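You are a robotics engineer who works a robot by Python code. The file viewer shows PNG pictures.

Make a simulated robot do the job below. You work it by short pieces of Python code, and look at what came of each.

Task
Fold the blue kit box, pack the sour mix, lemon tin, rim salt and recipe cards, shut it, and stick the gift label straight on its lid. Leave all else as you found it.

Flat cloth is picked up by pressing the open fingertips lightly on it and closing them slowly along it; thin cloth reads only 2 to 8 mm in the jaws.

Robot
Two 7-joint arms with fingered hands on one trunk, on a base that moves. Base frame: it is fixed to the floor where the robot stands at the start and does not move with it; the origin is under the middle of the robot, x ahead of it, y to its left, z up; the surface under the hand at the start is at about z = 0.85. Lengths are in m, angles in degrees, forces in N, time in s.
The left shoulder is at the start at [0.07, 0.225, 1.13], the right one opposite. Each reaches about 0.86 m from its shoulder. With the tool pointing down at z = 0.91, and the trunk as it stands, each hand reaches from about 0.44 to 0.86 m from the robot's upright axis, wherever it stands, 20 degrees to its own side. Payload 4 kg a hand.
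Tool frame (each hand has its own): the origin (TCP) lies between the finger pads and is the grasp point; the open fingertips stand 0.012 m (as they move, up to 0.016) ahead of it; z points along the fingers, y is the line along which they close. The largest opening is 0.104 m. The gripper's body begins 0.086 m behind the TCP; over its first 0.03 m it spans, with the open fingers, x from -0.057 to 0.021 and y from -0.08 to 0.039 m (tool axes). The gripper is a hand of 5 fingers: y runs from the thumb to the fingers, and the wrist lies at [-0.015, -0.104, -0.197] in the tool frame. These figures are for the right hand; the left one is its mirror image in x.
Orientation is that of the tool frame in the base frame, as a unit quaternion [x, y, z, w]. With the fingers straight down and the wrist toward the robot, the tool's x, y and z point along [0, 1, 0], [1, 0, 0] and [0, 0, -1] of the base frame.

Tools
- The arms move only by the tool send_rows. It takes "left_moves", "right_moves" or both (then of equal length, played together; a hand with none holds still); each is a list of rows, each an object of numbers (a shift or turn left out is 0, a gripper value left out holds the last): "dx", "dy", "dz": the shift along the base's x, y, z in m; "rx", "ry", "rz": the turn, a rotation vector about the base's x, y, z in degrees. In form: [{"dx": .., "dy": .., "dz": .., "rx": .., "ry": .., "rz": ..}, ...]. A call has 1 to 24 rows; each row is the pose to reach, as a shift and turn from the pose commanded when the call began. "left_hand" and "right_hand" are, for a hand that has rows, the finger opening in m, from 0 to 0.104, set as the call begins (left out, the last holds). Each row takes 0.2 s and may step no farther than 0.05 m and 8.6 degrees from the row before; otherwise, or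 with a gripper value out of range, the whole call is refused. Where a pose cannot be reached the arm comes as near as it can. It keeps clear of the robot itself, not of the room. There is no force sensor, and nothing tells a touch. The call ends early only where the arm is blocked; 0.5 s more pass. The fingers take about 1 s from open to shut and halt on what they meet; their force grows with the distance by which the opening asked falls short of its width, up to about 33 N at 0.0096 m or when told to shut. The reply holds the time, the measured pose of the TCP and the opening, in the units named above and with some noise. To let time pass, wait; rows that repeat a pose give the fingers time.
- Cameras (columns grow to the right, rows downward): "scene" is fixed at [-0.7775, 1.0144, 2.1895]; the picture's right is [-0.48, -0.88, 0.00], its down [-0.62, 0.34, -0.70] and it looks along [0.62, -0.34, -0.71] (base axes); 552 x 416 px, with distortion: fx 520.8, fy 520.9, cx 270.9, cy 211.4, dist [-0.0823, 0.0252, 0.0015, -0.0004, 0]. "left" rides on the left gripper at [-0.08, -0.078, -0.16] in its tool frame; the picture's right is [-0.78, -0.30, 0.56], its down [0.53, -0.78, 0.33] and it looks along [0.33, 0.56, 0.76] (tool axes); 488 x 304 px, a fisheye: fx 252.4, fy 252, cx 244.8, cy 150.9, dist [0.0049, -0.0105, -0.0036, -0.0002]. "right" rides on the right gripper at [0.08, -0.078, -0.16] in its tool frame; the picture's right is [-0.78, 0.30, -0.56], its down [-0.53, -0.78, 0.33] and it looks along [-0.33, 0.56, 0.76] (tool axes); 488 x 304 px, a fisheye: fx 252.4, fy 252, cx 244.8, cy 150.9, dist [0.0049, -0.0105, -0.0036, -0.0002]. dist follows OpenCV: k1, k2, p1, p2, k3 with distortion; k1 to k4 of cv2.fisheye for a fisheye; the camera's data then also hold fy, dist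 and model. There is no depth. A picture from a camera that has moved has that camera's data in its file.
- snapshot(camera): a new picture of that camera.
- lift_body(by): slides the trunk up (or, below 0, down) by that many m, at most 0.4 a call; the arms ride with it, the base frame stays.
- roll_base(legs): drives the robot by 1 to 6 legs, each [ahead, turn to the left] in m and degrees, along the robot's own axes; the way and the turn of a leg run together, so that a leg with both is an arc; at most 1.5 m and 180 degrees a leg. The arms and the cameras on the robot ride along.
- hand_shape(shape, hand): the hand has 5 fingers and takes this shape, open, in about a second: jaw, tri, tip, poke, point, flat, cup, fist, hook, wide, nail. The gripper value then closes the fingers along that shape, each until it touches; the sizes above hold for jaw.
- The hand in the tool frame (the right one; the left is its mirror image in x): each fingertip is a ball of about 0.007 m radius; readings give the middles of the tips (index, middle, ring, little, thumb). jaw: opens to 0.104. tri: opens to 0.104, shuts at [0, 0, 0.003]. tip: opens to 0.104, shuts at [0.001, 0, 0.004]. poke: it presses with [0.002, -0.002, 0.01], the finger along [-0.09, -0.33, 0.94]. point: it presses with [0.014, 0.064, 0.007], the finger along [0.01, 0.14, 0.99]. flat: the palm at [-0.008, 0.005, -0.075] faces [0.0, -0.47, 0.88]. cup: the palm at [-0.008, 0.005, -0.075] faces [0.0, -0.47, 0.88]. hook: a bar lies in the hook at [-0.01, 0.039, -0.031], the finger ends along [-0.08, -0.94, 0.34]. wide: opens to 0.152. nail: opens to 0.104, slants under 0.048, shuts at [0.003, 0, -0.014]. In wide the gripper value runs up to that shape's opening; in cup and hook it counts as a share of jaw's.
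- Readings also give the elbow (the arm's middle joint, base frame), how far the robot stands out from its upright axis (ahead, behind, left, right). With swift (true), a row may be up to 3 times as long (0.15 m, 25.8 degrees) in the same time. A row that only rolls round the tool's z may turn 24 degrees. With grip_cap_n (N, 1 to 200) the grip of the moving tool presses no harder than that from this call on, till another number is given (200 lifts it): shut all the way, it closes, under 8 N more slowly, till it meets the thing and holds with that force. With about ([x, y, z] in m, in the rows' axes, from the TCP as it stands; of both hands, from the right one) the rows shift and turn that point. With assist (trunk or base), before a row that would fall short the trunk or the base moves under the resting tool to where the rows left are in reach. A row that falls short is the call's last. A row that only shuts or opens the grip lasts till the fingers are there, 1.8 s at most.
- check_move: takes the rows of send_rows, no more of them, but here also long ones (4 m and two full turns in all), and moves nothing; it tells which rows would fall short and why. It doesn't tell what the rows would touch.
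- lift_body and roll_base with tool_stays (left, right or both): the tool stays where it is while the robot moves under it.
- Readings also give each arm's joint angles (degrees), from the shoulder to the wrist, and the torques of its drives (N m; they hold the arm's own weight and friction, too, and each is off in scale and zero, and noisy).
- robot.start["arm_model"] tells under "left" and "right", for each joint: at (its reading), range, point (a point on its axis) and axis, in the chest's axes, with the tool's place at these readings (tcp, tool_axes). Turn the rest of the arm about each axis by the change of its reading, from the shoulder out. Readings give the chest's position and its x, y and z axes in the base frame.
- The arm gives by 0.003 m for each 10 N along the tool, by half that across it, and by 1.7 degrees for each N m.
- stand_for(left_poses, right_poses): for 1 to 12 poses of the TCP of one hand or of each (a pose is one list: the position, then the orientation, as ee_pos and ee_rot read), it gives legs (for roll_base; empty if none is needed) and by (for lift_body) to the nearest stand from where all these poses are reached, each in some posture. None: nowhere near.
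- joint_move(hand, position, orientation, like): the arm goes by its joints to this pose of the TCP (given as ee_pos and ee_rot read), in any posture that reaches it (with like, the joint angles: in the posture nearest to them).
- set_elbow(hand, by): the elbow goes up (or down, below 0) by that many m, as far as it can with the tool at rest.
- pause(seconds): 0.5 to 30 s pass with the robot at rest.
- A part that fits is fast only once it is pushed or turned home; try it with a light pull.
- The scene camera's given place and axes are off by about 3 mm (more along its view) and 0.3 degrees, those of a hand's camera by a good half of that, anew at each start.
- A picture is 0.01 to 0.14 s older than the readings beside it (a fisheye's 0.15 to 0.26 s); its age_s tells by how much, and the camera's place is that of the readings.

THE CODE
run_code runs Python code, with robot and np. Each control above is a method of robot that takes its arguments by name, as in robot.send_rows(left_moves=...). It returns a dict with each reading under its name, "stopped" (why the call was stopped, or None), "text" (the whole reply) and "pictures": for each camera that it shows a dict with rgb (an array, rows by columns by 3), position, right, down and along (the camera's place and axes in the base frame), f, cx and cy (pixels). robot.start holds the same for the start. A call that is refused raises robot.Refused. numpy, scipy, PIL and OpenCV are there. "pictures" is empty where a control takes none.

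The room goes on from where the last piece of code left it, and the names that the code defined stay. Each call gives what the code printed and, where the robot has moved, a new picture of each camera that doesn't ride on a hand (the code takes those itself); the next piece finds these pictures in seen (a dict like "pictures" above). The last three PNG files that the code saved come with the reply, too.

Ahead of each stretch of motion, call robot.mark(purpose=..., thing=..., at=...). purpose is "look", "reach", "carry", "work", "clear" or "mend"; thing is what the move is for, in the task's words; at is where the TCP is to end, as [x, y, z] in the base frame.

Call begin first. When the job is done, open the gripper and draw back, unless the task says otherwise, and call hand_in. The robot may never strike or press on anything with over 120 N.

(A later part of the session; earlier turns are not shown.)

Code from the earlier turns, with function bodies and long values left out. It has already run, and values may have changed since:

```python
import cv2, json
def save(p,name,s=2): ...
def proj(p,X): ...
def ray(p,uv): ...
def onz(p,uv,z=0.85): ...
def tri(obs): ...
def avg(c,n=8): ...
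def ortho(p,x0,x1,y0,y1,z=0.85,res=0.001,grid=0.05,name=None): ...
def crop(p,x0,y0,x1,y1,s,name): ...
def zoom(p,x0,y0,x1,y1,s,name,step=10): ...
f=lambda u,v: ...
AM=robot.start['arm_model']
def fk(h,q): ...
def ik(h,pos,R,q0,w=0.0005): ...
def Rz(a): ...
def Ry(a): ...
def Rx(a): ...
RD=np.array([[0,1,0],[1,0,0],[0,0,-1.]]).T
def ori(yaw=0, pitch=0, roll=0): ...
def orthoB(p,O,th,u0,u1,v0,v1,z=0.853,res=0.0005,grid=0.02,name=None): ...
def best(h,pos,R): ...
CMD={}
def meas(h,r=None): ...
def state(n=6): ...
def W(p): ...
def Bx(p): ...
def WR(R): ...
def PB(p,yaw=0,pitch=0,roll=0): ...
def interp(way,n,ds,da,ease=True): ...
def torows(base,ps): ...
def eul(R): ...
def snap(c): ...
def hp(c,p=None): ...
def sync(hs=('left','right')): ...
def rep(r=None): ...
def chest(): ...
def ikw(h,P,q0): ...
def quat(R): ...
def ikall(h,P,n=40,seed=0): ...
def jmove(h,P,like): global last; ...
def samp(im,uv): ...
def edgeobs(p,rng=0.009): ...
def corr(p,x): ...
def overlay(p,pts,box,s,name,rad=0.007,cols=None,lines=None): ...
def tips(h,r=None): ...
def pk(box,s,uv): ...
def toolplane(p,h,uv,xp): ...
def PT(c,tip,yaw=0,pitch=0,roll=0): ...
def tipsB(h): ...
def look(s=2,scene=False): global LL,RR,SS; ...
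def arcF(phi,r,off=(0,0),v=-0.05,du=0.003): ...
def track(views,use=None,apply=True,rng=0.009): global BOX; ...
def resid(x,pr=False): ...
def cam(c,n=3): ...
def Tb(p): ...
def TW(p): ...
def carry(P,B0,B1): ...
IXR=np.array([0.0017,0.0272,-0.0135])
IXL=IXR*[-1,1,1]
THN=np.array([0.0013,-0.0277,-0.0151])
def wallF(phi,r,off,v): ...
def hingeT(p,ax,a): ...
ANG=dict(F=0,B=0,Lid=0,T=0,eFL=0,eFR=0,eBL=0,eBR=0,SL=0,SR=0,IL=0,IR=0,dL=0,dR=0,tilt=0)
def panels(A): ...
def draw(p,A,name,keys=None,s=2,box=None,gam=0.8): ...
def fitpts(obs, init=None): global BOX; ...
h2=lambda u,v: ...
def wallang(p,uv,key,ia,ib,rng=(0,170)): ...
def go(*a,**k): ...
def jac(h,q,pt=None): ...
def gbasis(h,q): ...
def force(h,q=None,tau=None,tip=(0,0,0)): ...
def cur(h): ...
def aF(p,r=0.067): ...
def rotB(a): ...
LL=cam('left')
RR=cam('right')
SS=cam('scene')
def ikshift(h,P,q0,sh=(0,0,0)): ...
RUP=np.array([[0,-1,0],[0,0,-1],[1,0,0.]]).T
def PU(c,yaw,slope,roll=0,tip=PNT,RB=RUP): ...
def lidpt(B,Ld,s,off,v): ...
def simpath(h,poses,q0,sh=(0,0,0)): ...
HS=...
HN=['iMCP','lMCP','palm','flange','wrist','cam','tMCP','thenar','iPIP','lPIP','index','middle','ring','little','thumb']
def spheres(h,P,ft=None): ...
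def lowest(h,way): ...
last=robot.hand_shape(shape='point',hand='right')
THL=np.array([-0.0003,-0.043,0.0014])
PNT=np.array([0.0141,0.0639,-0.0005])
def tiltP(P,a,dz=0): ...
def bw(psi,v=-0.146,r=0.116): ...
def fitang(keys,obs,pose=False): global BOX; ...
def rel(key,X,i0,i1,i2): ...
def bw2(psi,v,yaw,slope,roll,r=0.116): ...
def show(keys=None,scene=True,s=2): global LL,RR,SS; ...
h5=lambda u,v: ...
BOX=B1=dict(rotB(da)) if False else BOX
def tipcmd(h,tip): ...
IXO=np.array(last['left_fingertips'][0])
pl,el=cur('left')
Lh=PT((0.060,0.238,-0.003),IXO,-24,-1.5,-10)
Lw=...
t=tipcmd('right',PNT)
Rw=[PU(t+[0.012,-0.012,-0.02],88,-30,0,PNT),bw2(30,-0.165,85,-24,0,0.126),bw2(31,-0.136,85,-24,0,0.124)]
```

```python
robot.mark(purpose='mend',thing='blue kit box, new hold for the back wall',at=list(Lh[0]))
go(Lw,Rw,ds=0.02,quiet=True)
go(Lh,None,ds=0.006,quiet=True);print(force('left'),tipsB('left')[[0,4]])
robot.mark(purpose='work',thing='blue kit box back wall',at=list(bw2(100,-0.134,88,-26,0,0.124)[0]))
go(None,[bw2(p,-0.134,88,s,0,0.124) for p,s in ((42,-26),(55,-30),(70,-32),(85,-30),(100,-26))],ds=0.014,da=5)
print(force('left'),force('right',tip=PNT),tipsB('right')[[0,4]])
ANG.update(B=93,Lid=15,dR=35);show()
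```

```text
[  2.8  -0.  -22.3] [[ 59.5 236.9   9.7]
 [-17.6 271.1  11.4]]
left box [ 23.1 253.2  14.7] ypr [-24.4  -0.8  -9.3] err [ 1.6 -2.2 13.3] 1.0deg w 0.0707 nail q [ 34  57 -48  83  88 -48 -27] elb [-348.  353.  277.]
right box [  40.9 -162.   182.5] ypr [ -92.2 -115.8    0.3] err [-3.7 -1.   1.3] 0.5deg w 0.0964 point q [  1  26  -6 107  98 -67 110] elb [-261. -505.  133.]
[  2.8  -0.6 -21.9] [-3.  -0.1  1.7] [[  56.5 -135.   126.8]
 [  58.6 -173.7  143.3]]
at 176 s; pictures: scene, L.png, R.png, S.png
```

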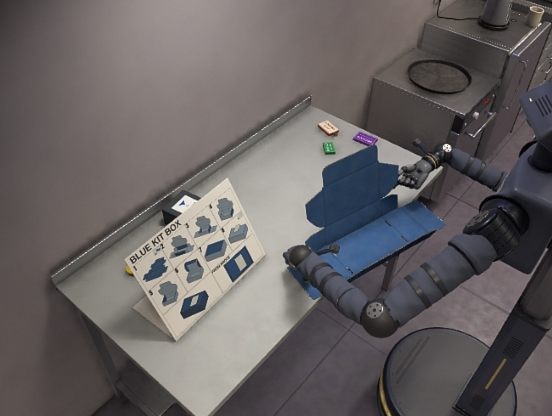

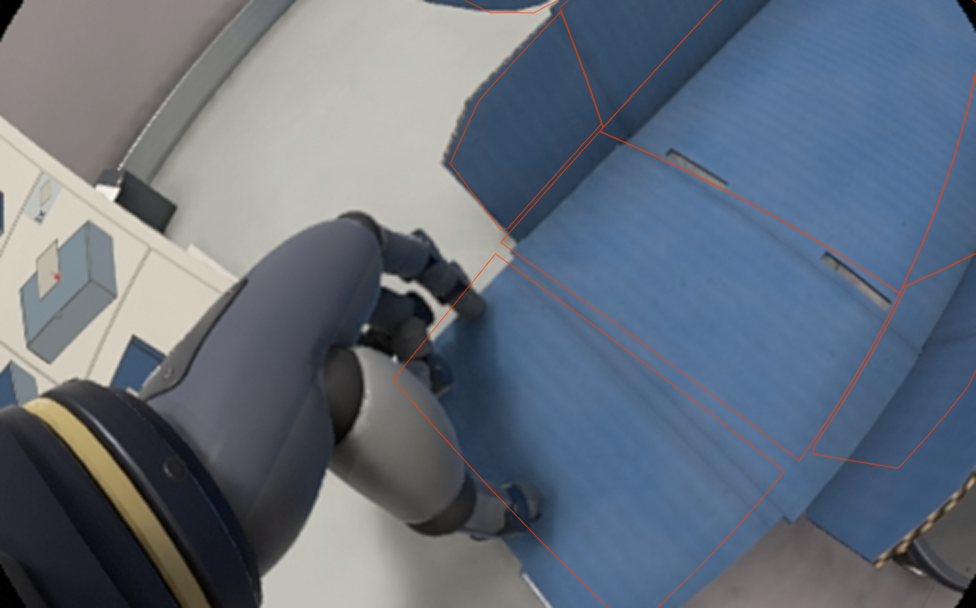

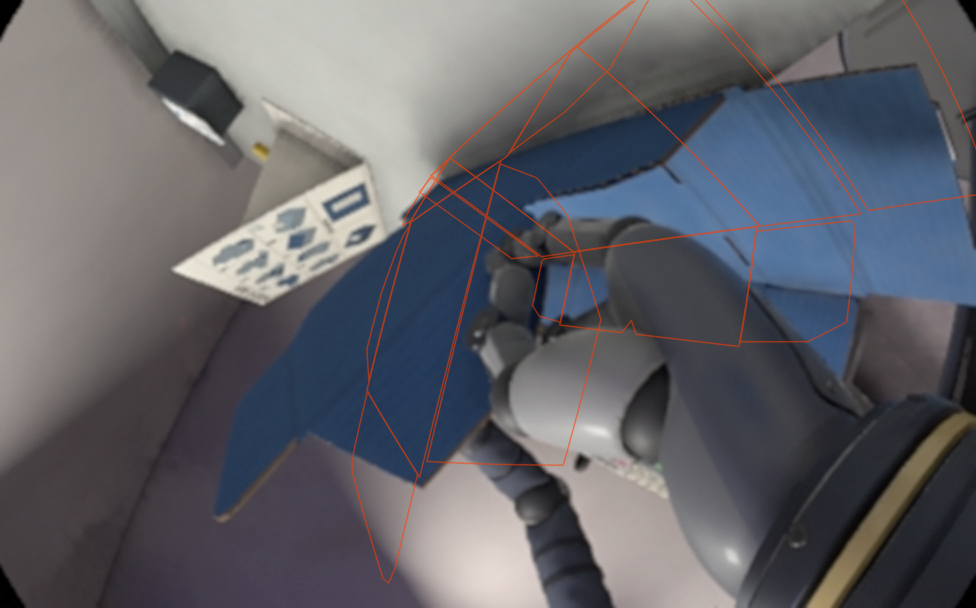

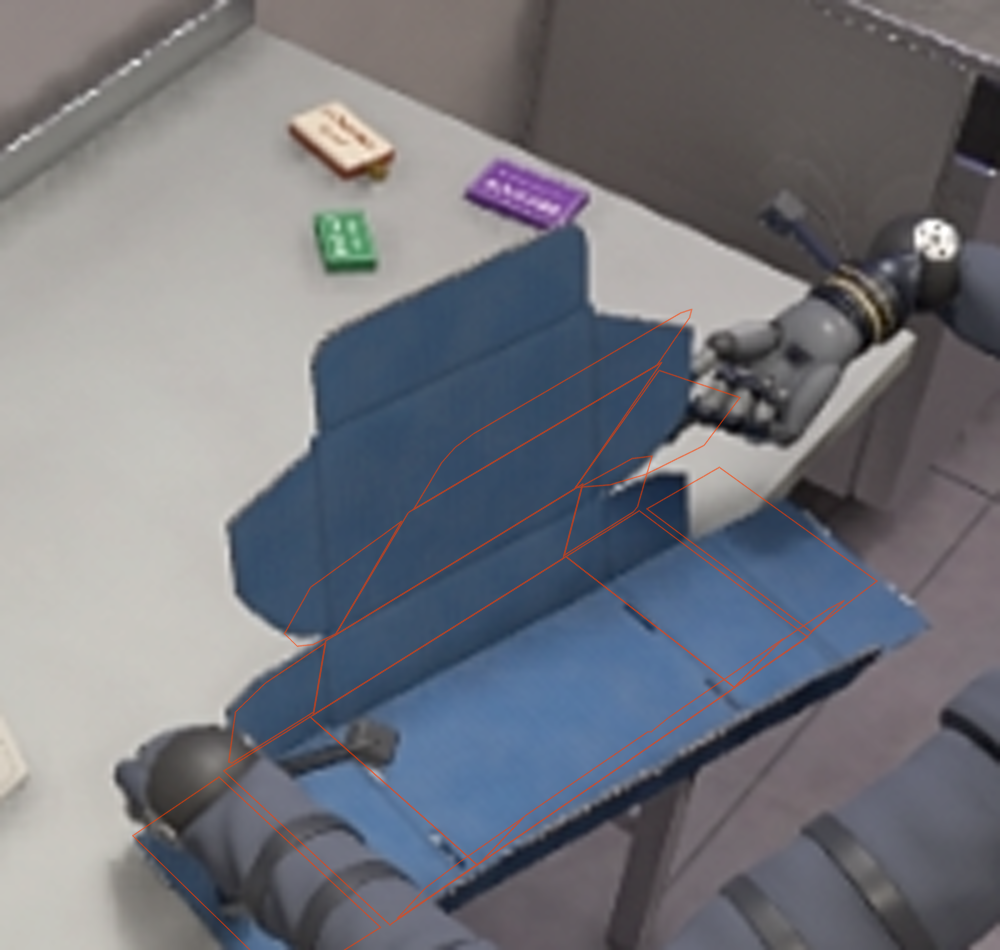

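```python
fitpts([(SS,h5(787,503),(0.076,-0.286)),(SS,h5(930,625),(-0.076,-0.286)),(SS,h5(639,617),(0.0425,-0.119)),(LL,h2(696,168),(0.0425,0.119)),(LL,h2(856,279),(-0.0425,0.119)),(LL,h2(789,521),(-0.0812,0.203))])
ANG.update(B=72,Lid=15,dR=35,tilt=0)
fitang(['B','Lid','dR'],[(SS,h5(692,326),'dR',4),(RR,h2(423,487),'dR',4),(RR,h2(299,438),'Lid',3),(SS,h5(314,440),'Lid',2),(SS,h5(331,637),'Lid',1),(SS,h5(602,494),'Lid',0),(SS,h5(227,526),'dL',4),
 (SS,h5(787,503),'IR',2),(SS,h5(930,625),'IR',1),(LL,h2(789,521),'SL',1),(LL,h2(512,254),'SL',2),(RR,h2(917,64),'IR',2)],pose=True)
print(Tb(BOX['O']),BOX['th']);rep()
for X in tipsB('right')[[0,4]]/1000: print('dust (along, out, normal)',rel('dR',X,0,5,3),'lid',rel('Lid',X,0,3,1))
print(tipsB('left')[[0,4]],'edge',Bx(TW((0,0.3,0))),Bx(TW((0,-0.2,0))))
draw(SS,ANG,'S.png',None,5,(260,100,460,310));draw(LL,ANG,'L.png');draw(RR,ANG,'R.png')
```

```text
fit [-0.0014  0.1083  0.    ] 4.043953479029018 [ 1.8  8.  -3.   6.1 -3.4  2.4  0.6 -3.9  2.4 -4.9  1.6 -7.8]
{'B': 79.5, 'Lid': -5.1, 'dR': 22.2} [-6.8472  6.09   -1.6766] res [  1.4   1.5  10.9 -12.    4.4  -9.1   1.   -2.    1.7   0.3   0.7   4.1   1.2  -2.9  -0.1   3.5   0.5   5.   -1.8   0.5   1.7  -0.7   1.8  -7.5]
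[-0.0056  0.1164  0.    ] 2.3673111265498914
left box [ 28.8 247.2  14.7] ypr [-17.4  -0.8  -9.3] err [ 1.8 -2.  13.3] 1.0deg w 0.0707 nail q [ 34  57 -48  83  88 -48 -27] elb [-352.  301.  277.]
right box [  96.8 -162.8  182.5] ypr [ -85.3 -115.8    0.3] err [-3.5 -1.4  1.3] 0.5deg w 0.0964 point q [  1  26  -6 107  98 -67 110] elb [-162. -540.  133.]
dust (along, out, normal) [49. 18.  7.] lid [ 51. -20.   0.]
dust (along, out, normal) [68. 52. 24.] lid [ 69. -58.  -2.]
[[ 69.4 233.8  12.2]
 [-10.3 266.1  12.5]] edge [-0.0531  0.1759  0.    ] [ 0.1059 -0.2982  0.    ]
at 176 s; pictures: S.png, L.png, R.png
```

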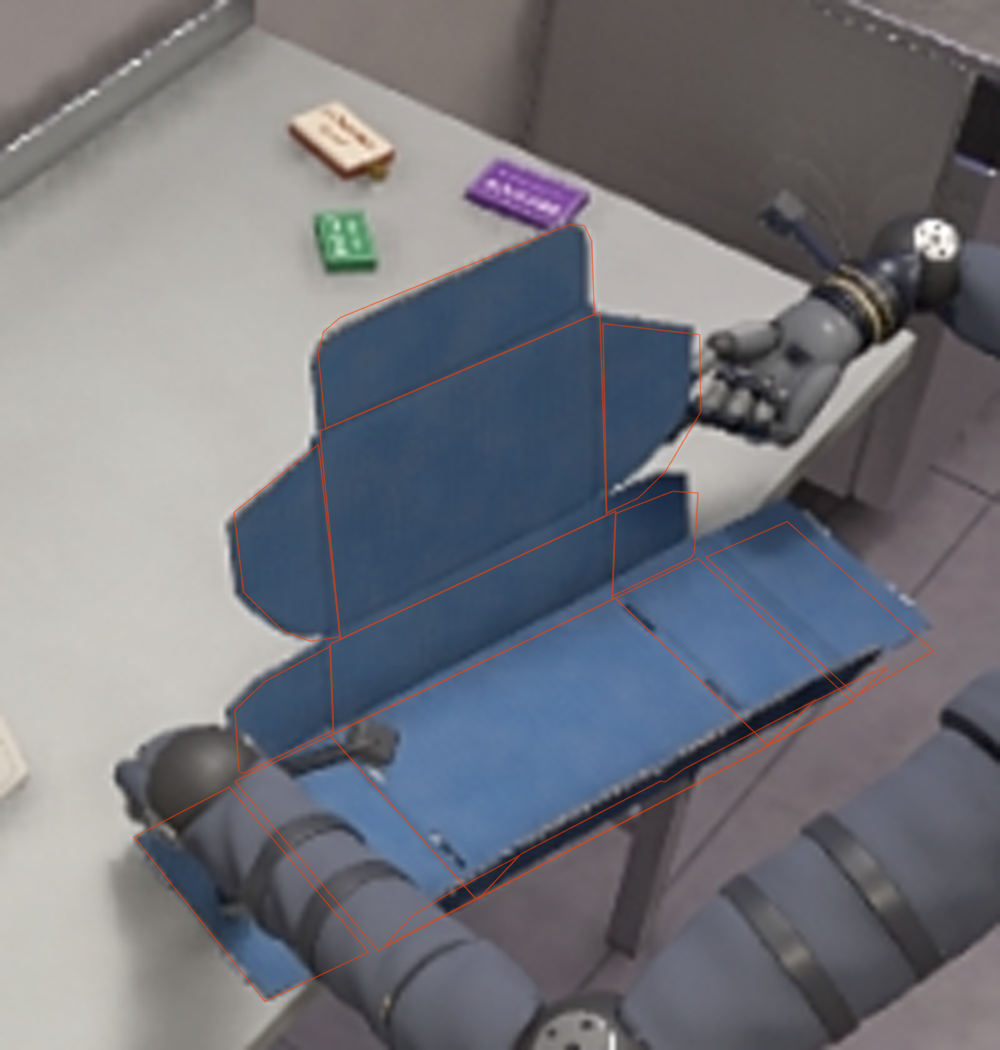

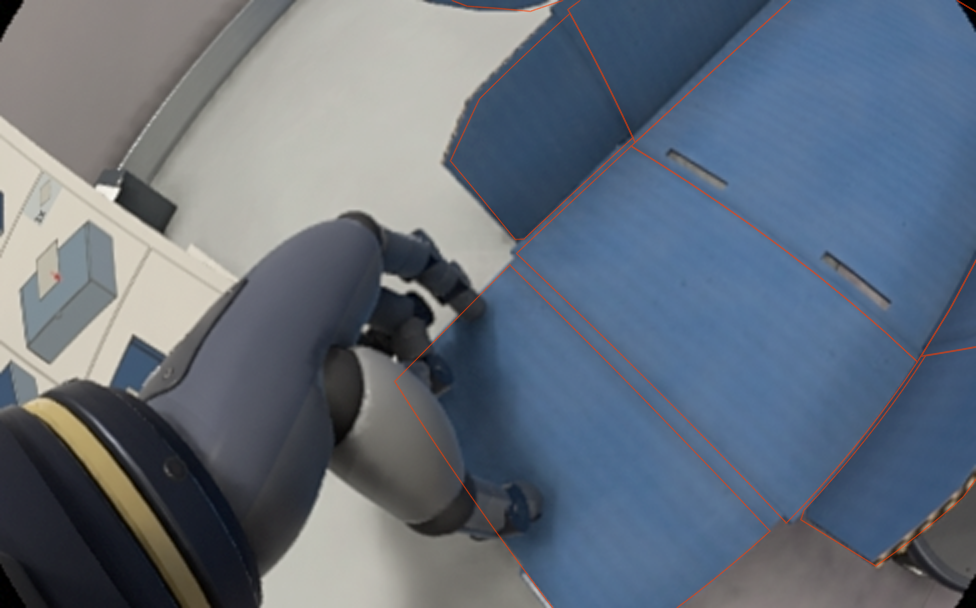

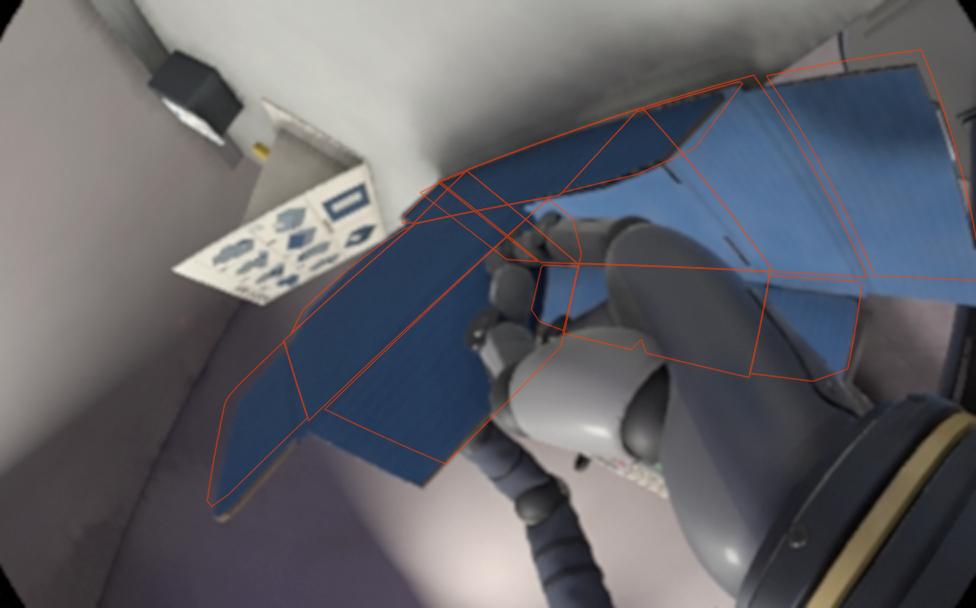

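```python
t=tipcmd('right',PNT);print(t)
Rw=[bw2(p,v,93,s,0,0.128) for p,v,s in ((70,-0.134,-28),(55,-0.136,-28),(42,-0.138,-26),(36,-0.15,-24),(36,-0.205,-20))]
robot.mark(purpose='mend',thing='blue kit box, back onto the table',at=list(Rw[-1][0]))
go(None,Rw,ds=0.018,da=5)
ANG.update(B=35,Lid=8,dR=18);show()
```

```text
[ 0.112  -0.1327  0.1236]
left box [ 29.6 248.9  14.2] ypr [-17.3  -0.6  -9.2] err [ 2.6 -0.3 12.8] 1.2deg w 0.0709 nail q [ 34  57 -48  83  88 -48 -27] elb [-352.  301.  277.]
right box [ 170.6 -226.8  136.1] ypr [ -87.1 -110.1    0.1] err [-1.2  0.2 -0.8] 0.2deg w 0.0964 point q [  7  31  -3  91 102 -73 102] elb [-122. -555.  151.]
at 180 s; pictures: scene, L.png, R.png, S.png
```

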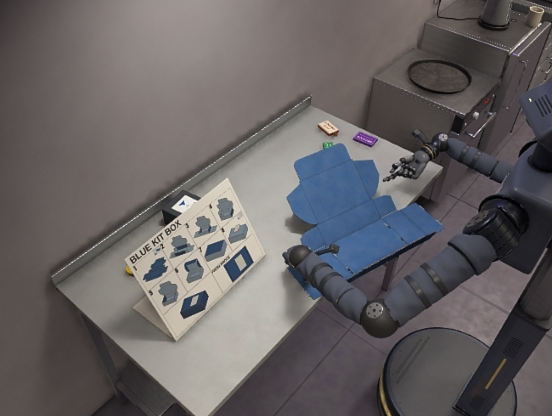

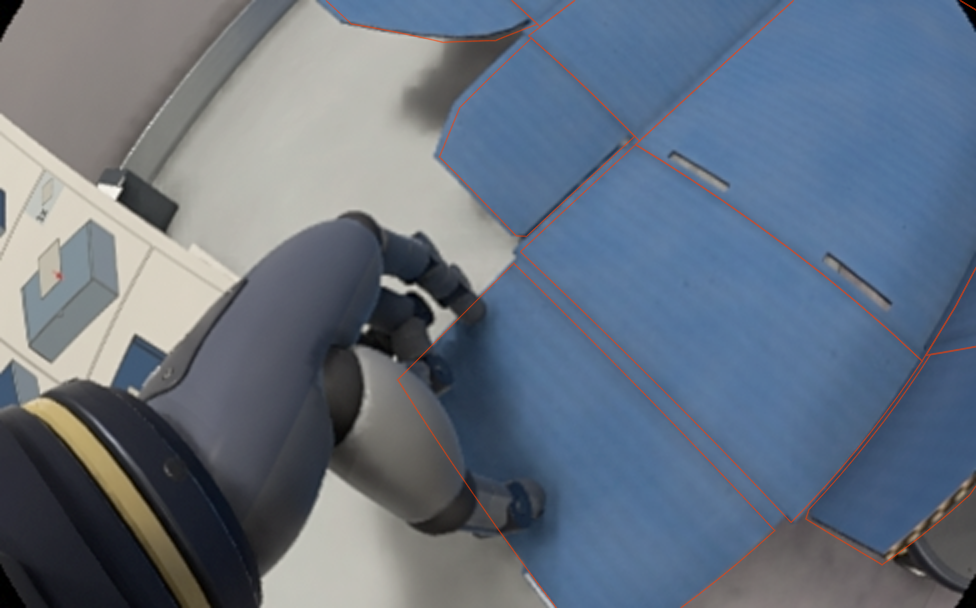

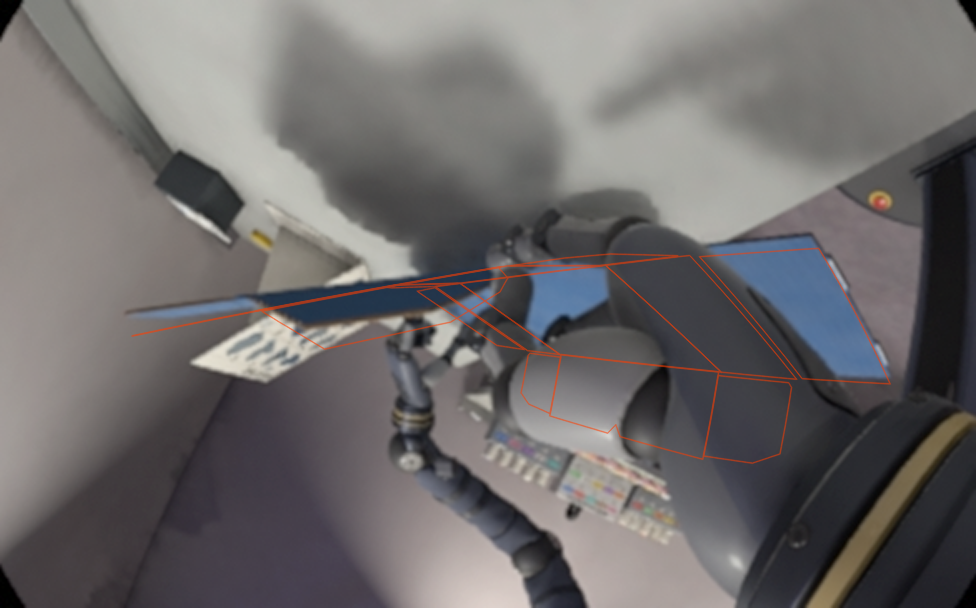

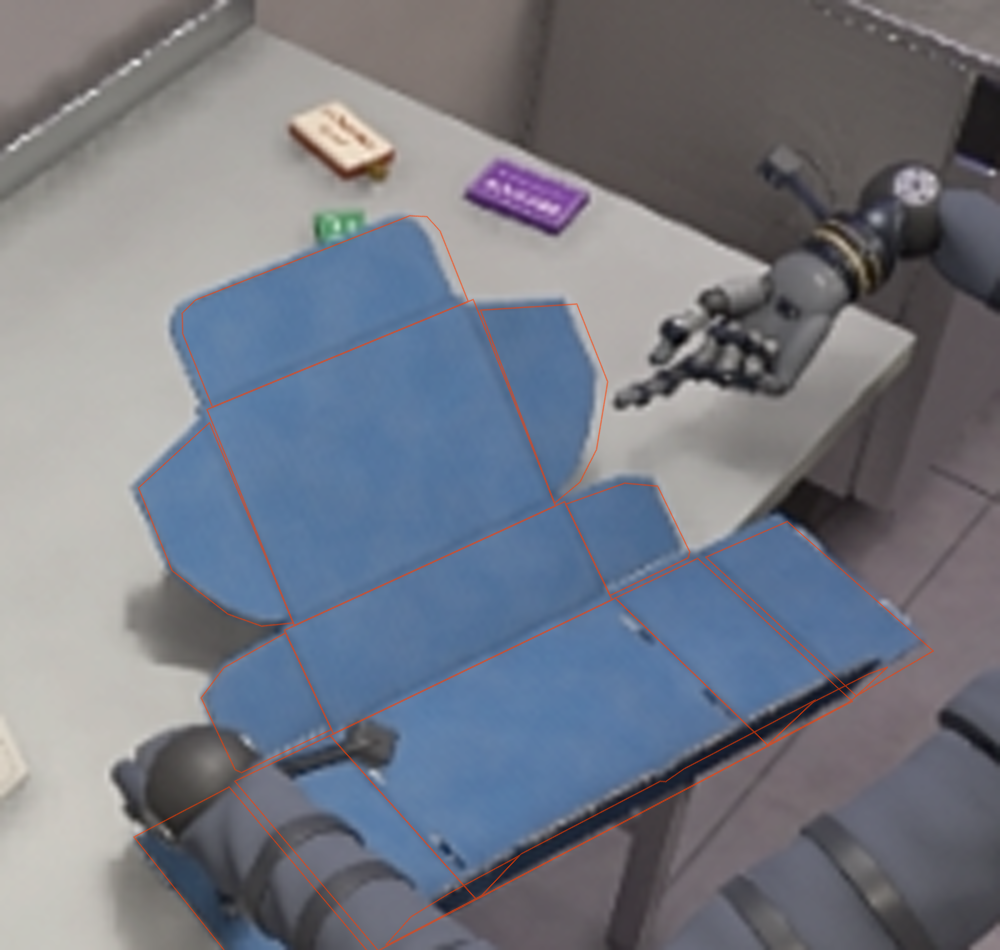

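```python
import inspect
print(PNT,THN,IXR,IXL,IXO,THL,RUP,RD)
show()
rep()
print(tipsB('left'),tipsB('right'),force('left'))
```

```text
[ 0.0141  0.0639 -0.0005] [ 0.0013 -0.0277 -0.0151] [ 0.0017  0.0272 -0.0135] [-0.0017  0.0272 -0.0135] [0.0005 0.0423 0.0033] [-0.0003 -0.043   0.0014] [[ 0.  0.  1.]
 [-1.  0.  0.]
 [ 0. -1.  0.]] [[ 0.  1.  0.]
 [ 1.  0.  0.]
 [ 0.  0. -1.]]
left box [ 29.6 248.9  14.2] ypr [-17.3  -0.6  -9.2] err [ 2.6 -0.3 12.8] 1.2deg w 0.0709 nail q [ 34  57 -48  83  88 -48 -27] elb [-352.  301.  277.]
right box [ 170.6 -226.8  136.1] ypr [ -87.1 -110.1    0.1] err [-1.2  0.2 -0.8] 0.2deg w 0.0964 point q [  7  31  -3  91 102 -73 102] elb [-122. -555.  151.]
[[ 69.  236.4  11.5]
 [ 31.3 264.7  59.6]
 [ 33.  282.5  64.8]
 [ 36.3 295.2  69.6]
 [ -9.5 266.3  12.2]] [[ 183.  -203.9   76.6]
 [ 162.9 -284.6  123.2]
 [ 148.6 -290.9  123.5]
 [ 137.4 -294.4  122.2]
 [ 189.3 -240.8   98.1]] [  1.5  -1.8 -20.7]
at 180 s; pictures: L.png, R.png, S.png
```

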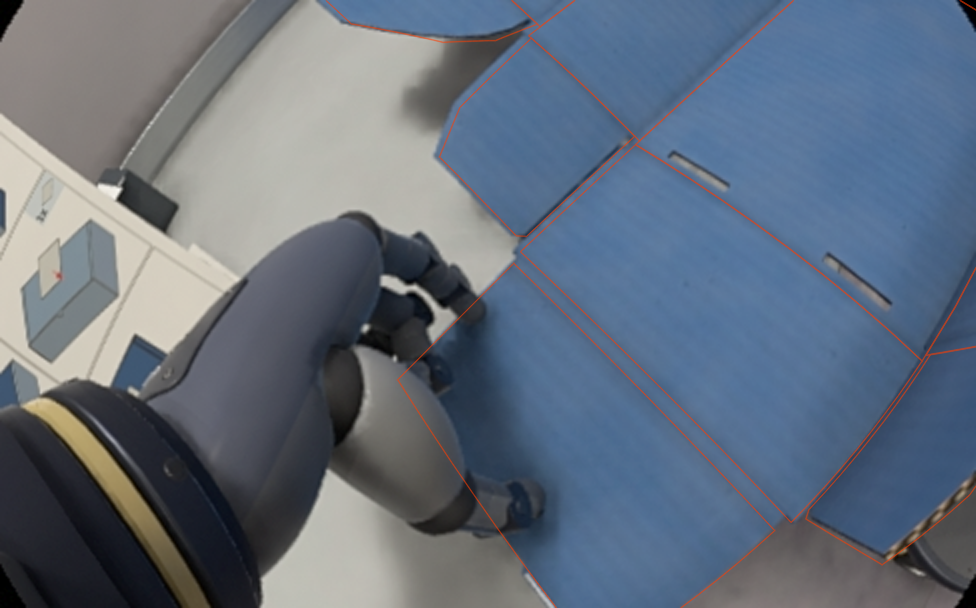

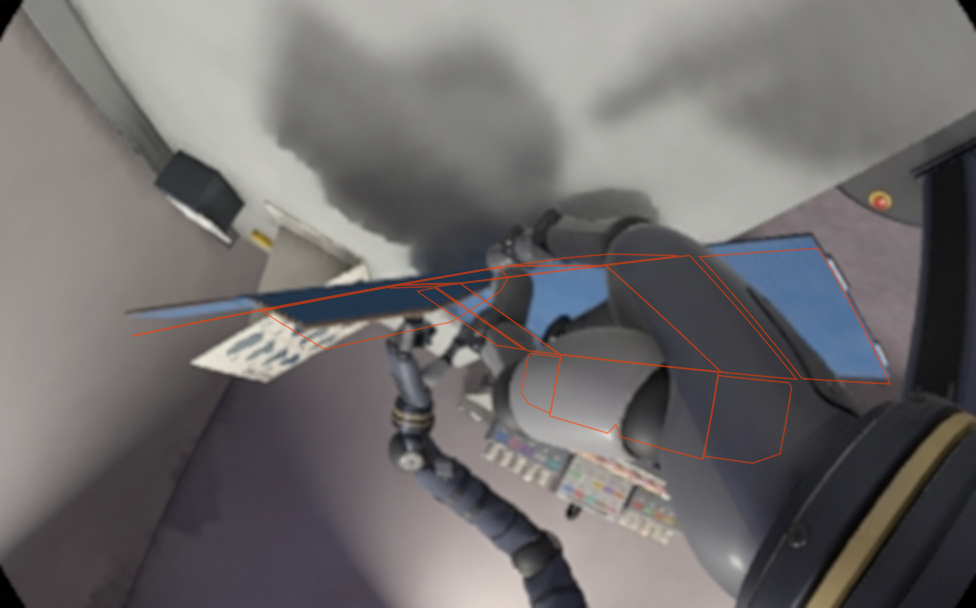

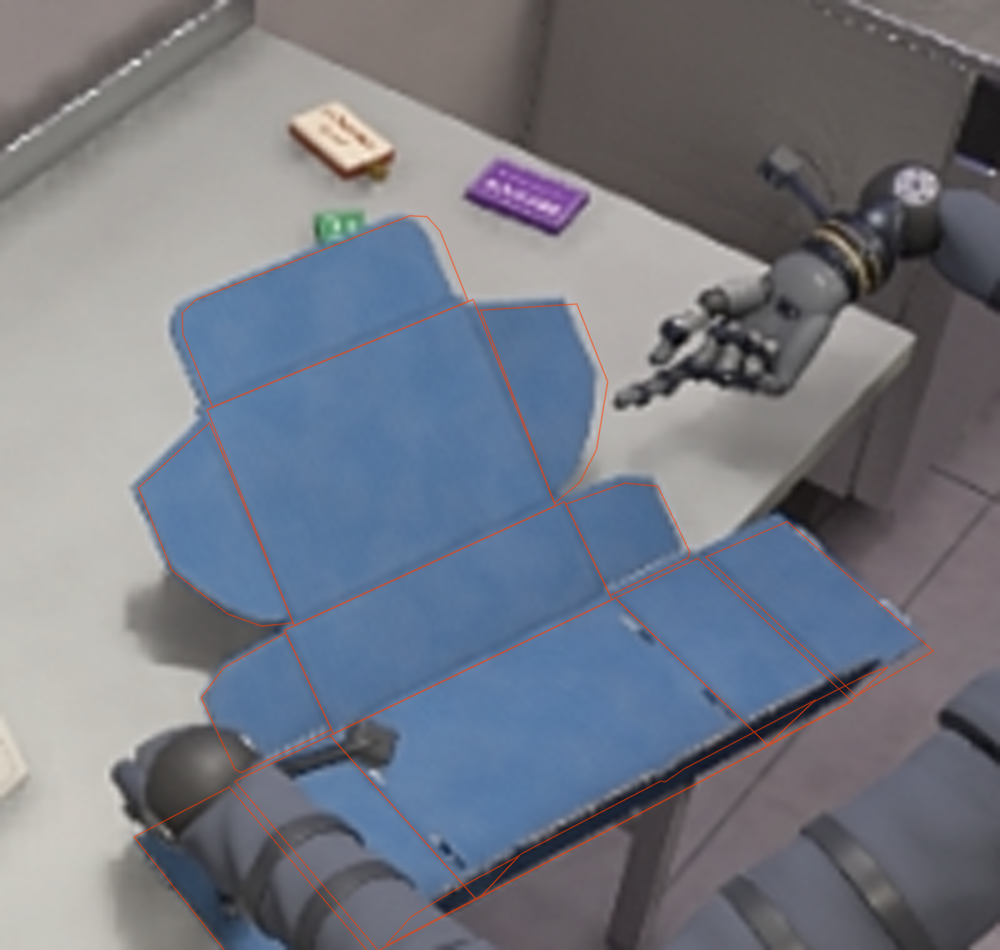

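```python
print(HS,HN);print(AM['right']['range']);print(np.array(last['right_fingertips']))
c,Rc=chest();print('chest',Bx(c),'sh',Bx(c+Rc@fk('right',last['right_joint angles'])[2][0]))
print('joints',(np.array([Bx(c+Rc@p) for p in fk('right',last['right_joint angles'])[2]])*1000).round())
from matplotlib.path import Path
```

```text
[((0.008, 0.03, -0.075), 0.013), ((-0.046, 0.02, -0.08), 0.012), ((-0.015, -0.005, -0.095), 0.033), ((-0.015, -0.05, -0.125), 0.04), ((-0.015, -0.104, -0.197), 0.05), ((0.085, -0.085, -0.17), 0.028), ((0, -0.047, -0.057), 0.014), ((0.002, -0.04, -0.085), 0.022), ((0.005, 0.055, -0.04), 0.01), ((-0.045, 0.03, -0.05), 0.01)] ['iMCP', 'lMCP', 'palm', 'flange', 'wrist', 'cam', 'tMCP', 'thenar', 'iPIP', 'lPIP', 'index', 'middle', 'ring', 'little', 'thumb']
[[-66.0, 170.0], [-23.0, 147.0], [-147.0, 147.0], [2.0, 144.0], [-164.0, 164.0], [-115.0, 115.0], [-172.0, 172.0]]
[[ 0.0135  0.0636  0.0005]
 [-0.0106 -0.0076 -0.0582]
 [-0.0252 -0.0098 -0.0633]
 [-0.0366 -0.0096 -0.0665]
 [ 0.0179  0.0306 -0.027 ]]
chest [-0.3729 -0.2273  0.4306] sh [-0.2557 -0.3507  0.4306]
joints [[-256. -351.  431.]
 [-233. -417.  431.]
 [-206. -461.  346.]
 [-125. -557.  151.]
 [ -28. -529.  145.]
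 [ 166. -449.  167.]
 [ 163. -396.  151.]]
Traceback (most recent call last):
  File "code80", line 5, in <module>
    from matplotlib.path import Path
ModuleNotFoundError: No module named 'matplotlib'
at 180 s; pictures: none, as the robot has not moved
```

```python
def polydist(C,poly):
    # distance of points C to planar polygon
    o=poly[0];n=np.zeros(3)
    for a,b in zip(poly,np.roll(poly,-1,0)): n+=np.cross(a,b)
    n/=np.linalg.norm(n);e1=poly[1]-o;e1/=np.linalg.norm(e1);e2=np.cross(n,e1)
    P2=np.c_[(poly-o)@e1,(poly-o)@e2].astype(np.float32)*1000
    out=[]
    for c in C:
        d=cv2.pointPolygonTest(P2,(float((c-o)@e1*1000),float((c-o)@e2*1000)),True)/1000
        out.append(np.hypot((c-o)@n,min(d,0)))
    return np.array(out)
def clear(h,P,A,skip=(),ft=None,keys=None,top=3):
    C,r=spheres(h,P,ft);PP=panels(A);out=[]
    for k,poly in PP.items():
        if keys and k not in keys: continue
        d=polydist(C,poly)-r-0.0015
        for i in range(len(C)):
            if HN[i] in skip: continue
            out.append((round(d[i]*1000),HN[i],k))
    out.sort();return out[:top]
LdB=lambda B:float(np.interp(B,[35,55,77,100,136],[8,13,22,25,33]))
def lidpose(B,yaw,slope,roll,s=0.09,v=-0.10,off=0.009):
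    return PU(lidpt(B,LdB(B),s,off,v),yaw,slope,roll)
q=np.array(last['right_joint angles'])
for B,yaw,slope,roll in [(35,100,-25,0),(50,105,-20,0),(65,110,-10,0),(80,110,0,0),(95,110,10,0),(110,105,15,0),(125,100,20,0),(136,95,25,0)]:
    P=lidpose(B,yaw,slope,roll);q,e,a=ikw('right',P,q)
    A=dict(ANG);A.update(B=B,Lid=LdB(B),dR=18)
    print(B,(lidpt(B,LdB(B),0.09,0.009,-0.1)*1000).round(),q.round(),round(e,3),round(a,1),clear('right',P,A,('index',),top=4))
```

```text
35 [ 217. -100.  101.] [ 25.  20. -12.  74. 100. -77.  99.] 0.0 0.0 [(-1, 'middle', 'dR'), (0, 'thumb', 'dR'), (1, 'lPIP', 'dR'), (5, 'palm', 'dR')]
50 [ 182. -100.  136.] [ 25.  24. -14.  85.  98. -80. 109.] 0.0 0.0 [(-3, 'middle', 'dR'), (4, 'lPIP', 'dR'), (4, 'ring', 'dR'), (6, 'palm', 'dR')]
65 [ 135. -100.  160.] [ 28.  27. -19.  98.  92. -84. 122.] 0.0 0.0 [(0, 'lPIP', 'dR'), (8, 'lMCP', 'dR'), (11, 'iPIP', 'dR'), (11, 'palm', 'dR')]
80 [  84. -100.  168.] [ 28.  29. -23. 113.  84. -86. 137.] 0.0 0.0 [(-8, 'lPIP', 'dR'), (9, 'lMCP', 'dR'), (12, 'iPIP', 'dR'), (20, 'iPIP', 'Lid')]
95 [  38. -100.  162.] [ 30.  28. -30. 123.  75. -91. 150.] 0.0 0.0 [(2, 'lPIP', 'dR'), (16, 'iPIP', 'dR'), (21, 'iPIP', 'Lid'), (27, 'lMCP', 'dR')]
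110 [  -5. -100.  143.] [ 27.  26. -36. 132.  63. -93. 162.] 0.0 0.0 [(15, 'lPIP', 'dR'), (18, 'iPIP', 'dR'), (22, 'iPIP', 'Lid'), (30, 'lPIP', 'Lid')]
125 [ -42. -100.  111.] [ 21.  21. -42. 136.  48. -99. 169.] 0.0 0.0 [(22, 'iPIP', 'dR'), (24, 'iPIP', 'Lid'), (31, 'lPIP', 'dR'), (33, 'lPIP', 'Lid')]
136 [ -62. -100.   82.] [  13.   13.  -45.  135.   33. -106.  169.] 0.0 0.0 [(25, 'iPIP', 'dR'), (26, 'iPIP', 'Lid'), (41, 'iPIP', 'F'), (41, 'iPIP', 'eFR')]
at 180 s; pictures: none, as the robot has not moved
```

```python
rg=np.array(AM['right']['range'])
q0=np.array(last['right_joint angles'])
for B in (35,55,75,95,115,136):
    A=dict(ANG);A.update(B=B,Lid=LdB(B),dR=20);res=[]
    for yaw in (95,105,115,125):
        for slope in (-35,-20,-5,10,25):
            for roll in (-30,-15,0,15,30):
                P=lidpose(B,yaw,slope,roll,v=-0.105)
                cl=clear('right',P,A,('index',),keys=['dR','Lid','eBR','T','eFR'],top=1)[0]
                C,r=spheres('right',P);low=(C[:,2]-r).min()
                if cl[0]>=8 and low>0.02: res.append((yaw,slope,roll,cl,low))
    out=[]
    for yaw,slope,roll,cl,low in res[::max(1,len(res)//25)]:
        q,e,a=ikw('right',lidpose(B,yaw,slope,roll,v=-0.105),q0)
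        m=min((q-rg[:,0]).min(),(rg[:,1]-q).min())
        if e<0.001 and a<0.5 and m>8: out.append((yaw,slope,roll,cl[0],cl[1],int(m),int(low*1000)))
    print(B,len(res),out)
```

```text
35 6 [(125, -35, -30, 11, 'thumb', 21, 44), (125, -35, -15, 13, 'thumb', 12, 61)]
55 6 [(125, -35, 0, 11, 'lPIP', 9, 113)]
75 25 [(105, -35, 30, 10, 'lPIP', 20, 117), (105, -20, 30, 8, 'lPIP', 23, 154), (105, 10, 30, 9, 'lPIP', 10, 158), (115, -35, 15, 9, 'lPIP', 19, 138), (115, -35, 30, 18, 'iPIP', 9, 117), (115, -20, 30, 20, 'iPIP', 12, 154), (115, -5, 30, 16, 'lPIP', 12, 159), (125, -35, 0, 9, 'lPIP', 17, 135), (125, -20, 0, 9, 'lPIP', 20, 151), (125, -20, 15, 21, 'lPIP', 10, 153), (125, -5, 15, 15, 'lPIP', 10, 158)]
95 44 [(95, -5, 30, 12, 'iPIP', 9, 153), (105, -20, 30, 13, 'iPIP', 29, 149), (105, -5, 15, 11, 'lPIP', 23, 153), (105, -5, 30, 17, 'iPIP', 16, 153), (105, 10, 15, 15, 'lPIP', 9, 153), (115, -35, 15, 9, 'iPIP', 25, 133), (115, -35, 30, 11, 'iPIP', 16, 112), (115, -20, 15, 15, 'iPIP', 27, 147), (115, -20, 30, 18, 'iPIP', 19, 149), (115, -5, 15, 20, 'iPIP', 23, 153), (115, -5, 30, 22, 'iPIP', 17, 153), (115, 10, 0, 9, 'lPIP', 18, 153), (115, 10, 15, 21, 'lPIP', 14, 153), (115, 10, 30, 25, 'iPIP', 11, 153), (125, -35, 0, 10, 'iPIP', 23, 130), (125, -35, 15, 13, 'iPIP', 14, 133), (125, -20, 0, 16, 'lPIP', 25, 145), (125, -20, 15, 20, 'iPIP', 17, 147), (125, -20, 30, 22, 'iPIP', 9, 149), (125, -5, 0, 19, 'lPIP', 23, 153), (125, -5, 15, 25, 'iPIP', 15, 153), (125, -5, 30, 27, 'iPIP', 9, 153), (125, 10, -15, 9, 'lPIP', 22, 153), (125, 10, 0, 18, 'lPIP', 15, 153), (125, 10, 15, 27, 'iPIP', 10, 153), (125, 25, -15, 9, 'lPIP', 11, 153)]
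115 57 [(95, -5, 30, 14, 'iPIP', 9, 124), (105, -20, 15, 8, 'iPIP', 26, 118), (105, -5, 0, 13, 'iPIP', 12, 124), (105, -5, 30, 18, 'iPIP', 16, 124), (105, 10, 0, 20, 'iPIP', 10, 124), (115, -20, 15, 11, 'iPIP', 31, 118), (115, -5, -15, 8, 'lPIP', 12, 124), (115, -5, 15, 19, 'iPIP', 27, 124), (115, 10, -15, 15, 'lPIP', 8, 124), (115, 10, 15, 25, 'iPIP', 16, 124), (125, -20, 0, 12, 'iPIP', 30, 116), (125, -20, 30, 16, 'iPIP', 14, 120), (125, -5, 0, 20, 'iPIP', 26, 124), (125, -5, 30, 24, 'iPIP', 14, 124), (125, 10, -15, 24, 'iPIP', 13, 124), (125, 10, 15, 28, 'iPIP', 13, 124)]
136 59 [(95, -5, 15, 14, 'iPIP', 12, 73), (105, -5, -15, 10, 'iPIP', 8, 73), (105, -5, 15, 15, 'iPIP', 18, 73), (105, 10, 0, 22, 'iPIP', 8, 73), (115, -20, 30, 8, 'iPIP', 27, 68), (115, -5, 0, 14, 'iPIP', 17, 73), (115, -5, 30, 17, 'iPIP', 25, 73), (115, 10, 15, 24, 'iPIP', 19, 73), (115, 25, 0, 29, 'iPIP', 8, 72), (125, -5, -30, 8, 'lPIP', 16, 66), (125, -5, 0, 15, 'iPIP', 24, 73), (125, -5, 30, 18, 'iPIP', 18, 73), (125, 10, -15, 21, 'iPIP', 11, 72), (125, 10, 15, 25, 'iPIP', 16, 73), (125, 25, 0, 30, 'iPIP', 8, 72)]
at 180 s; pictures: none, as the robot has not moved
```

```python
KB=[35,55,75,95,115,136];KY=[125,125,125,123,120,116];KS=[-35,-33,-22,-10,-4,6];KR=[-15,0,8,12,15,15]
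def lp(B,off=0.009,s=0.09,v=-0.105): return lidpose(B,np.interp(B,KB,KY),np.interp(B,KB,KS),np.interp(B,KB,KR),s,v,off)
w1=PU((0.215,-0.17,0.078),112,-30,-8)
w2=lp(35,0.018)
A=dict(ANG)
for P in interp([CMD['right'],w1,w2],8,0.045,8,False): 
    C,r=spheres('right',P);print(clear('right',P,A,keys=['dR','Lid','eBR','T'],top=2),round((C[:,2]-r).min(),3))
simpath('right',[w1,w2]+[lp(B) for B in range(45,137,13)],last['right_joint angles'])
for B in range(45,137,13):
    A=dict(ANG);A.update(B=B,Lid=LdB(B),dR=20);print(B,clear('right',lp(B),A,('index',),top=2),clear('left',hp('left'),A,keys=['dL','Lid','T','eBL'],top=2))
go(right=[w1,w2]+[lp(B) for B in range(45,137,13)],check=True)
```

```text
[(26, 'index', 'dR'), (49, 'thumb', 'dR')] 0.06
[(26, 'index', 'dR'), (45, 'thumb', 'dR')] 0.058
[(27, 'index', 'dR'), (43, 'thumb', 'dR')] 0.056
[(29, 'index', 'dR'), (42, 'thumb', 'dR')] 0.055
[(30, 'index', 'dR'), (42, 'thumb', 'dR')] 0.052
[(22, 'index', 'dR'), (30, 'index', 'Lid')] 0.053
[(13, 'index', 'dR'), (14, 'index', 'Lid')] 0.054
[(8, 'index', 'Lid'), (11, 'index', 'dR')] 0.055
[ 205. -206.  130.] [ 28.  23.  -8.  56. 107. -94.  77.] 0.0 0.0 elb [ -39. -483.  171.]
[ 218. -149.  141.] [  46.   14.  -13.   25.  104. -103.   59.] 0.0 0.0 elb [  24. -407.  222.]
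[ 196. -145.  176.] [  40.   16.  -13.   45.  106. -103.   77.] 0.0 0.0 elb [   4. -426.  200.]
[ 167. -139.  205.] [  37.   18.  -14.   59.  108. -104.   93.] 0.0 0.0 elb [  -6. -440.  191.]
[ 124. -130.  224.] [  33.   20.  -16.   76.  106. -102.  108.] 0.0 0.0 elb [ -21. -457.  180.]
[  80. -122.  230.] [  30.   22.  -18.   91.  103. -100.  120.] 0.0 0.0 elb [ -32. -471.  173.]
[  38. -114.  224.] [ 27.  24. -21. 102.  98. -98. 131.] 0.0 0.0 elb [ -44. -486.  168.]
[  -1. -109.  207.] [ 22.  25. -23. 111.  93. -95. 137.] 0.0 0.0 elb [ -65. -498.  157.]
[ -35. -104.  180.] [ 18.  25. -27. 118.  85. -93. 143.] 0.0 0.0 elb [ -84. -504.  148.]
[-62. -98. 146.] [ 14.  25. -32. 122.  75. -91. 148.] 0.0 0.0 elb [-104. -509.  140.]
45 [(10, 'lPIP', 'dR'), (19, 'thumb', 'dR')] [(32, 'index', 'eBL'), (38, 'iPIP', 'eBL')]
58 [(10, 'lPIP', 'dR'), (23, 'iPIP', 'dR')] [(31, 'index', 'eBL'), (32, 'iPIP', 'eBL')]
71 [(13, 'lPIP', 'dR'), (22, 'iPIP', 'dR')] [(26, 'iPIP', 'eBL'), (30, 'index', 'eBL')]
84 [(20, 'lPIP', 'dR'), (22, 'iPIP', 'dR')] [(23, 'iPIP', 'eBL'), (30, 'index', 'eBL')]
97 [(22, 'iPIP', 'dR'), (27, 'iPIP', 'Lid')] [(24, 'iPIP', 'eBL'), (29, 'index', 'eBL')]
110 [(21, 'iPIP', 'dR'), (27, 'iPIP', 'Lid')] [(28, 'cam', 'dL'), (28, 'iPIP', 'eBL')]
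123 [(21, 'iPIP', 'dR'), (27, 'iPIP', 'Lid')] [(28, 'index', 'eBL'), (34, 'iPIP', 'eBL')]
136 [(22, 'iPIP', 'dR'), (27, 'iPIP', 'Lid')] [(28, 'index', 'eBL'), (41, 'iPIP', 'eBL')]
15 rows; every row is in reach
right fingertips at the last pose, as now bent (base frame): [[0.015, 0.054, 0.932], [0.034, 0.008, 1.011], [0.024, -0.003, 1.019], [0.015, -0.011, 1.022], [0.037, 0.039, 0.964]]
at 180 s; pictures: scene
```

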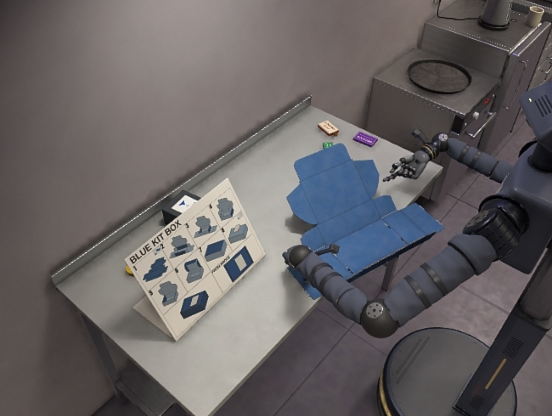

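```python
KY=[120,123,125,123,120,116]
w2=lp(35,0.018)
PL=(CMD['left'][0]+[0,0,-0.007],CMD['left'][1])
robot.mark(purpose='reach',thing='lid and back wall of the blue kit box',at=[float(x) for x in w2[0]])
go(left=PL,right=[w1,w2],ds=0.035,quiet=True)
print(force('left'),tipsB('left')[[0,4]])
robot.mark(purpose='work',thing='back wall of the blue kit box',at=[float(x) for x in lp(97)[0]])
go(right=[lp(B) for B in (40,50,60,70,80,90,97)],ds=0.035)
print(force('left'),force('right',tip=PNT),tipsB('left')[[0,4]],tipsB('right')[0])
ANG.update(B=97,Lid=25)
show()
```

```text
[  3.9  -0.5 -31.4] [[ 69.7 234.5  10.9]
 [ -9.1 263.1  10.4]]
left box [ 28.9 249.1  13.8] ypr [-17.2  -0.5  -9.1] err [ 1.9 -0.1 19.3] 1.3deg w 0.0706 nail q [ 34  56 -48  83  88 -48 -27] elb [-353.  301.  275.]
right box [  33.  -114.6  223.1] ypr [-55.3 -99.4 -11.7] err [-4.7 -0.6 -0.8] 0.5deg w 0.0964 point q [ 28  26 -24 103  99 -95 130] elb [ -38. -494.  171.]
[  4.6  -0.7 -32.2] [-1.  -2.7  3. ] [[ 68.2 236.   10.6]
 [ -9.9 264.9  10.5]] [  27.7 -105.7  162. ]
at 184 s; pictures: scene, L.png, R.png, S.png
```

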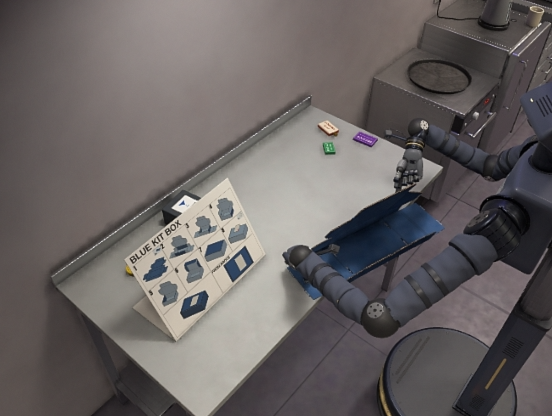

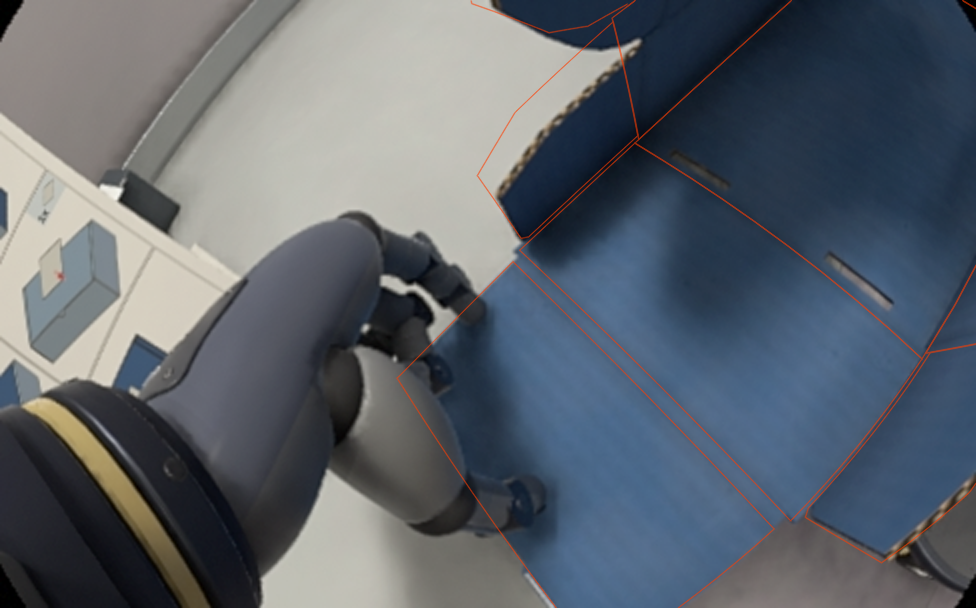

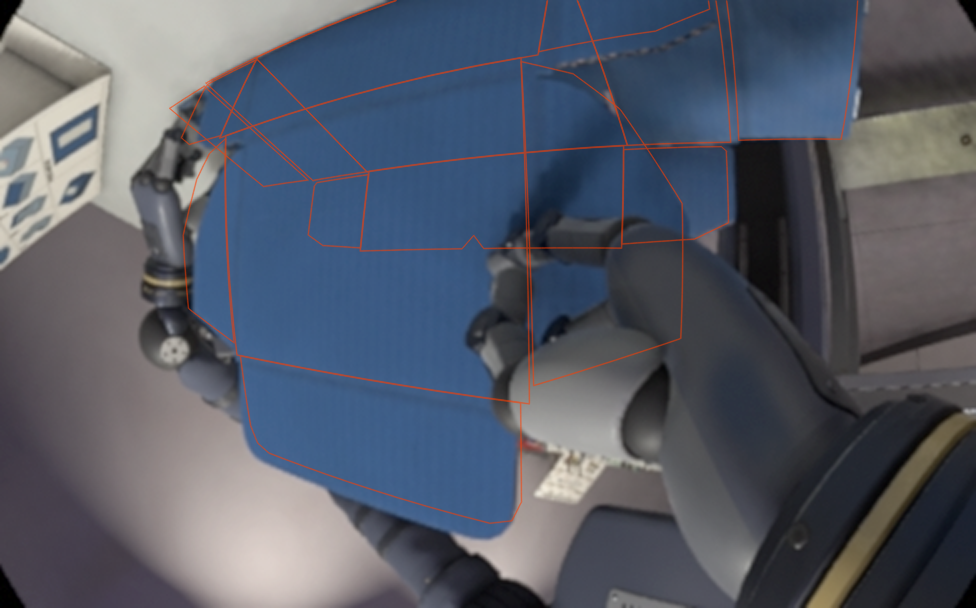

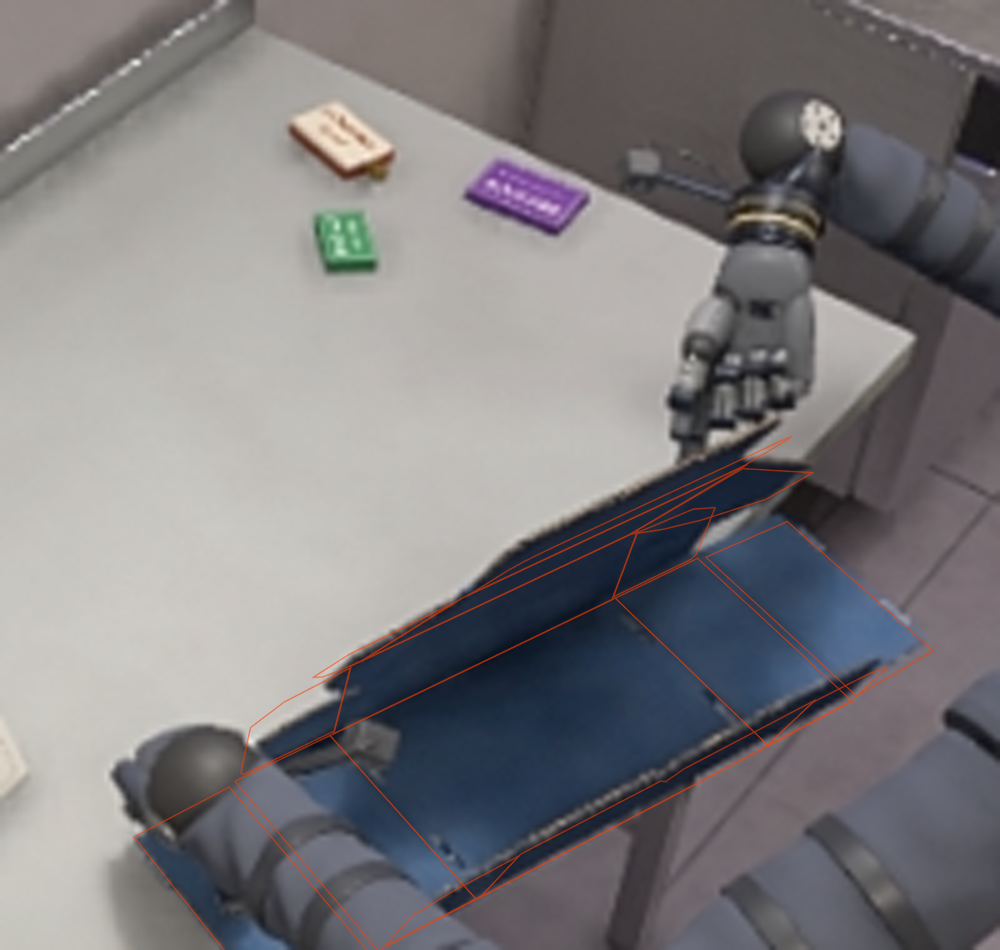

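```python
fitang(['B','Lid'],[(LL,h2(497,197),'eBL',3),(LL,h2(638,43),'eBL',5),(LL,h2(560,115),'eBL',(4,5)),(RR,h2(400,512),'T',(3,4)),(RR,h2(400,393),'Lid',(2,3))])
draw(LL,ANG,'L.png');draw(RR,ANG,'R.png');draw(SS,ANG,'S.png',None,5,(260,100,460,290))
```

```text
{'B': 108.6, 'Lid': 17.6} [] res [ 0.1 -1.7  2.8 -2.1 -0.1 -3.2  8.7]
at 184 s; pictures: L.png, R.png, S.png
```

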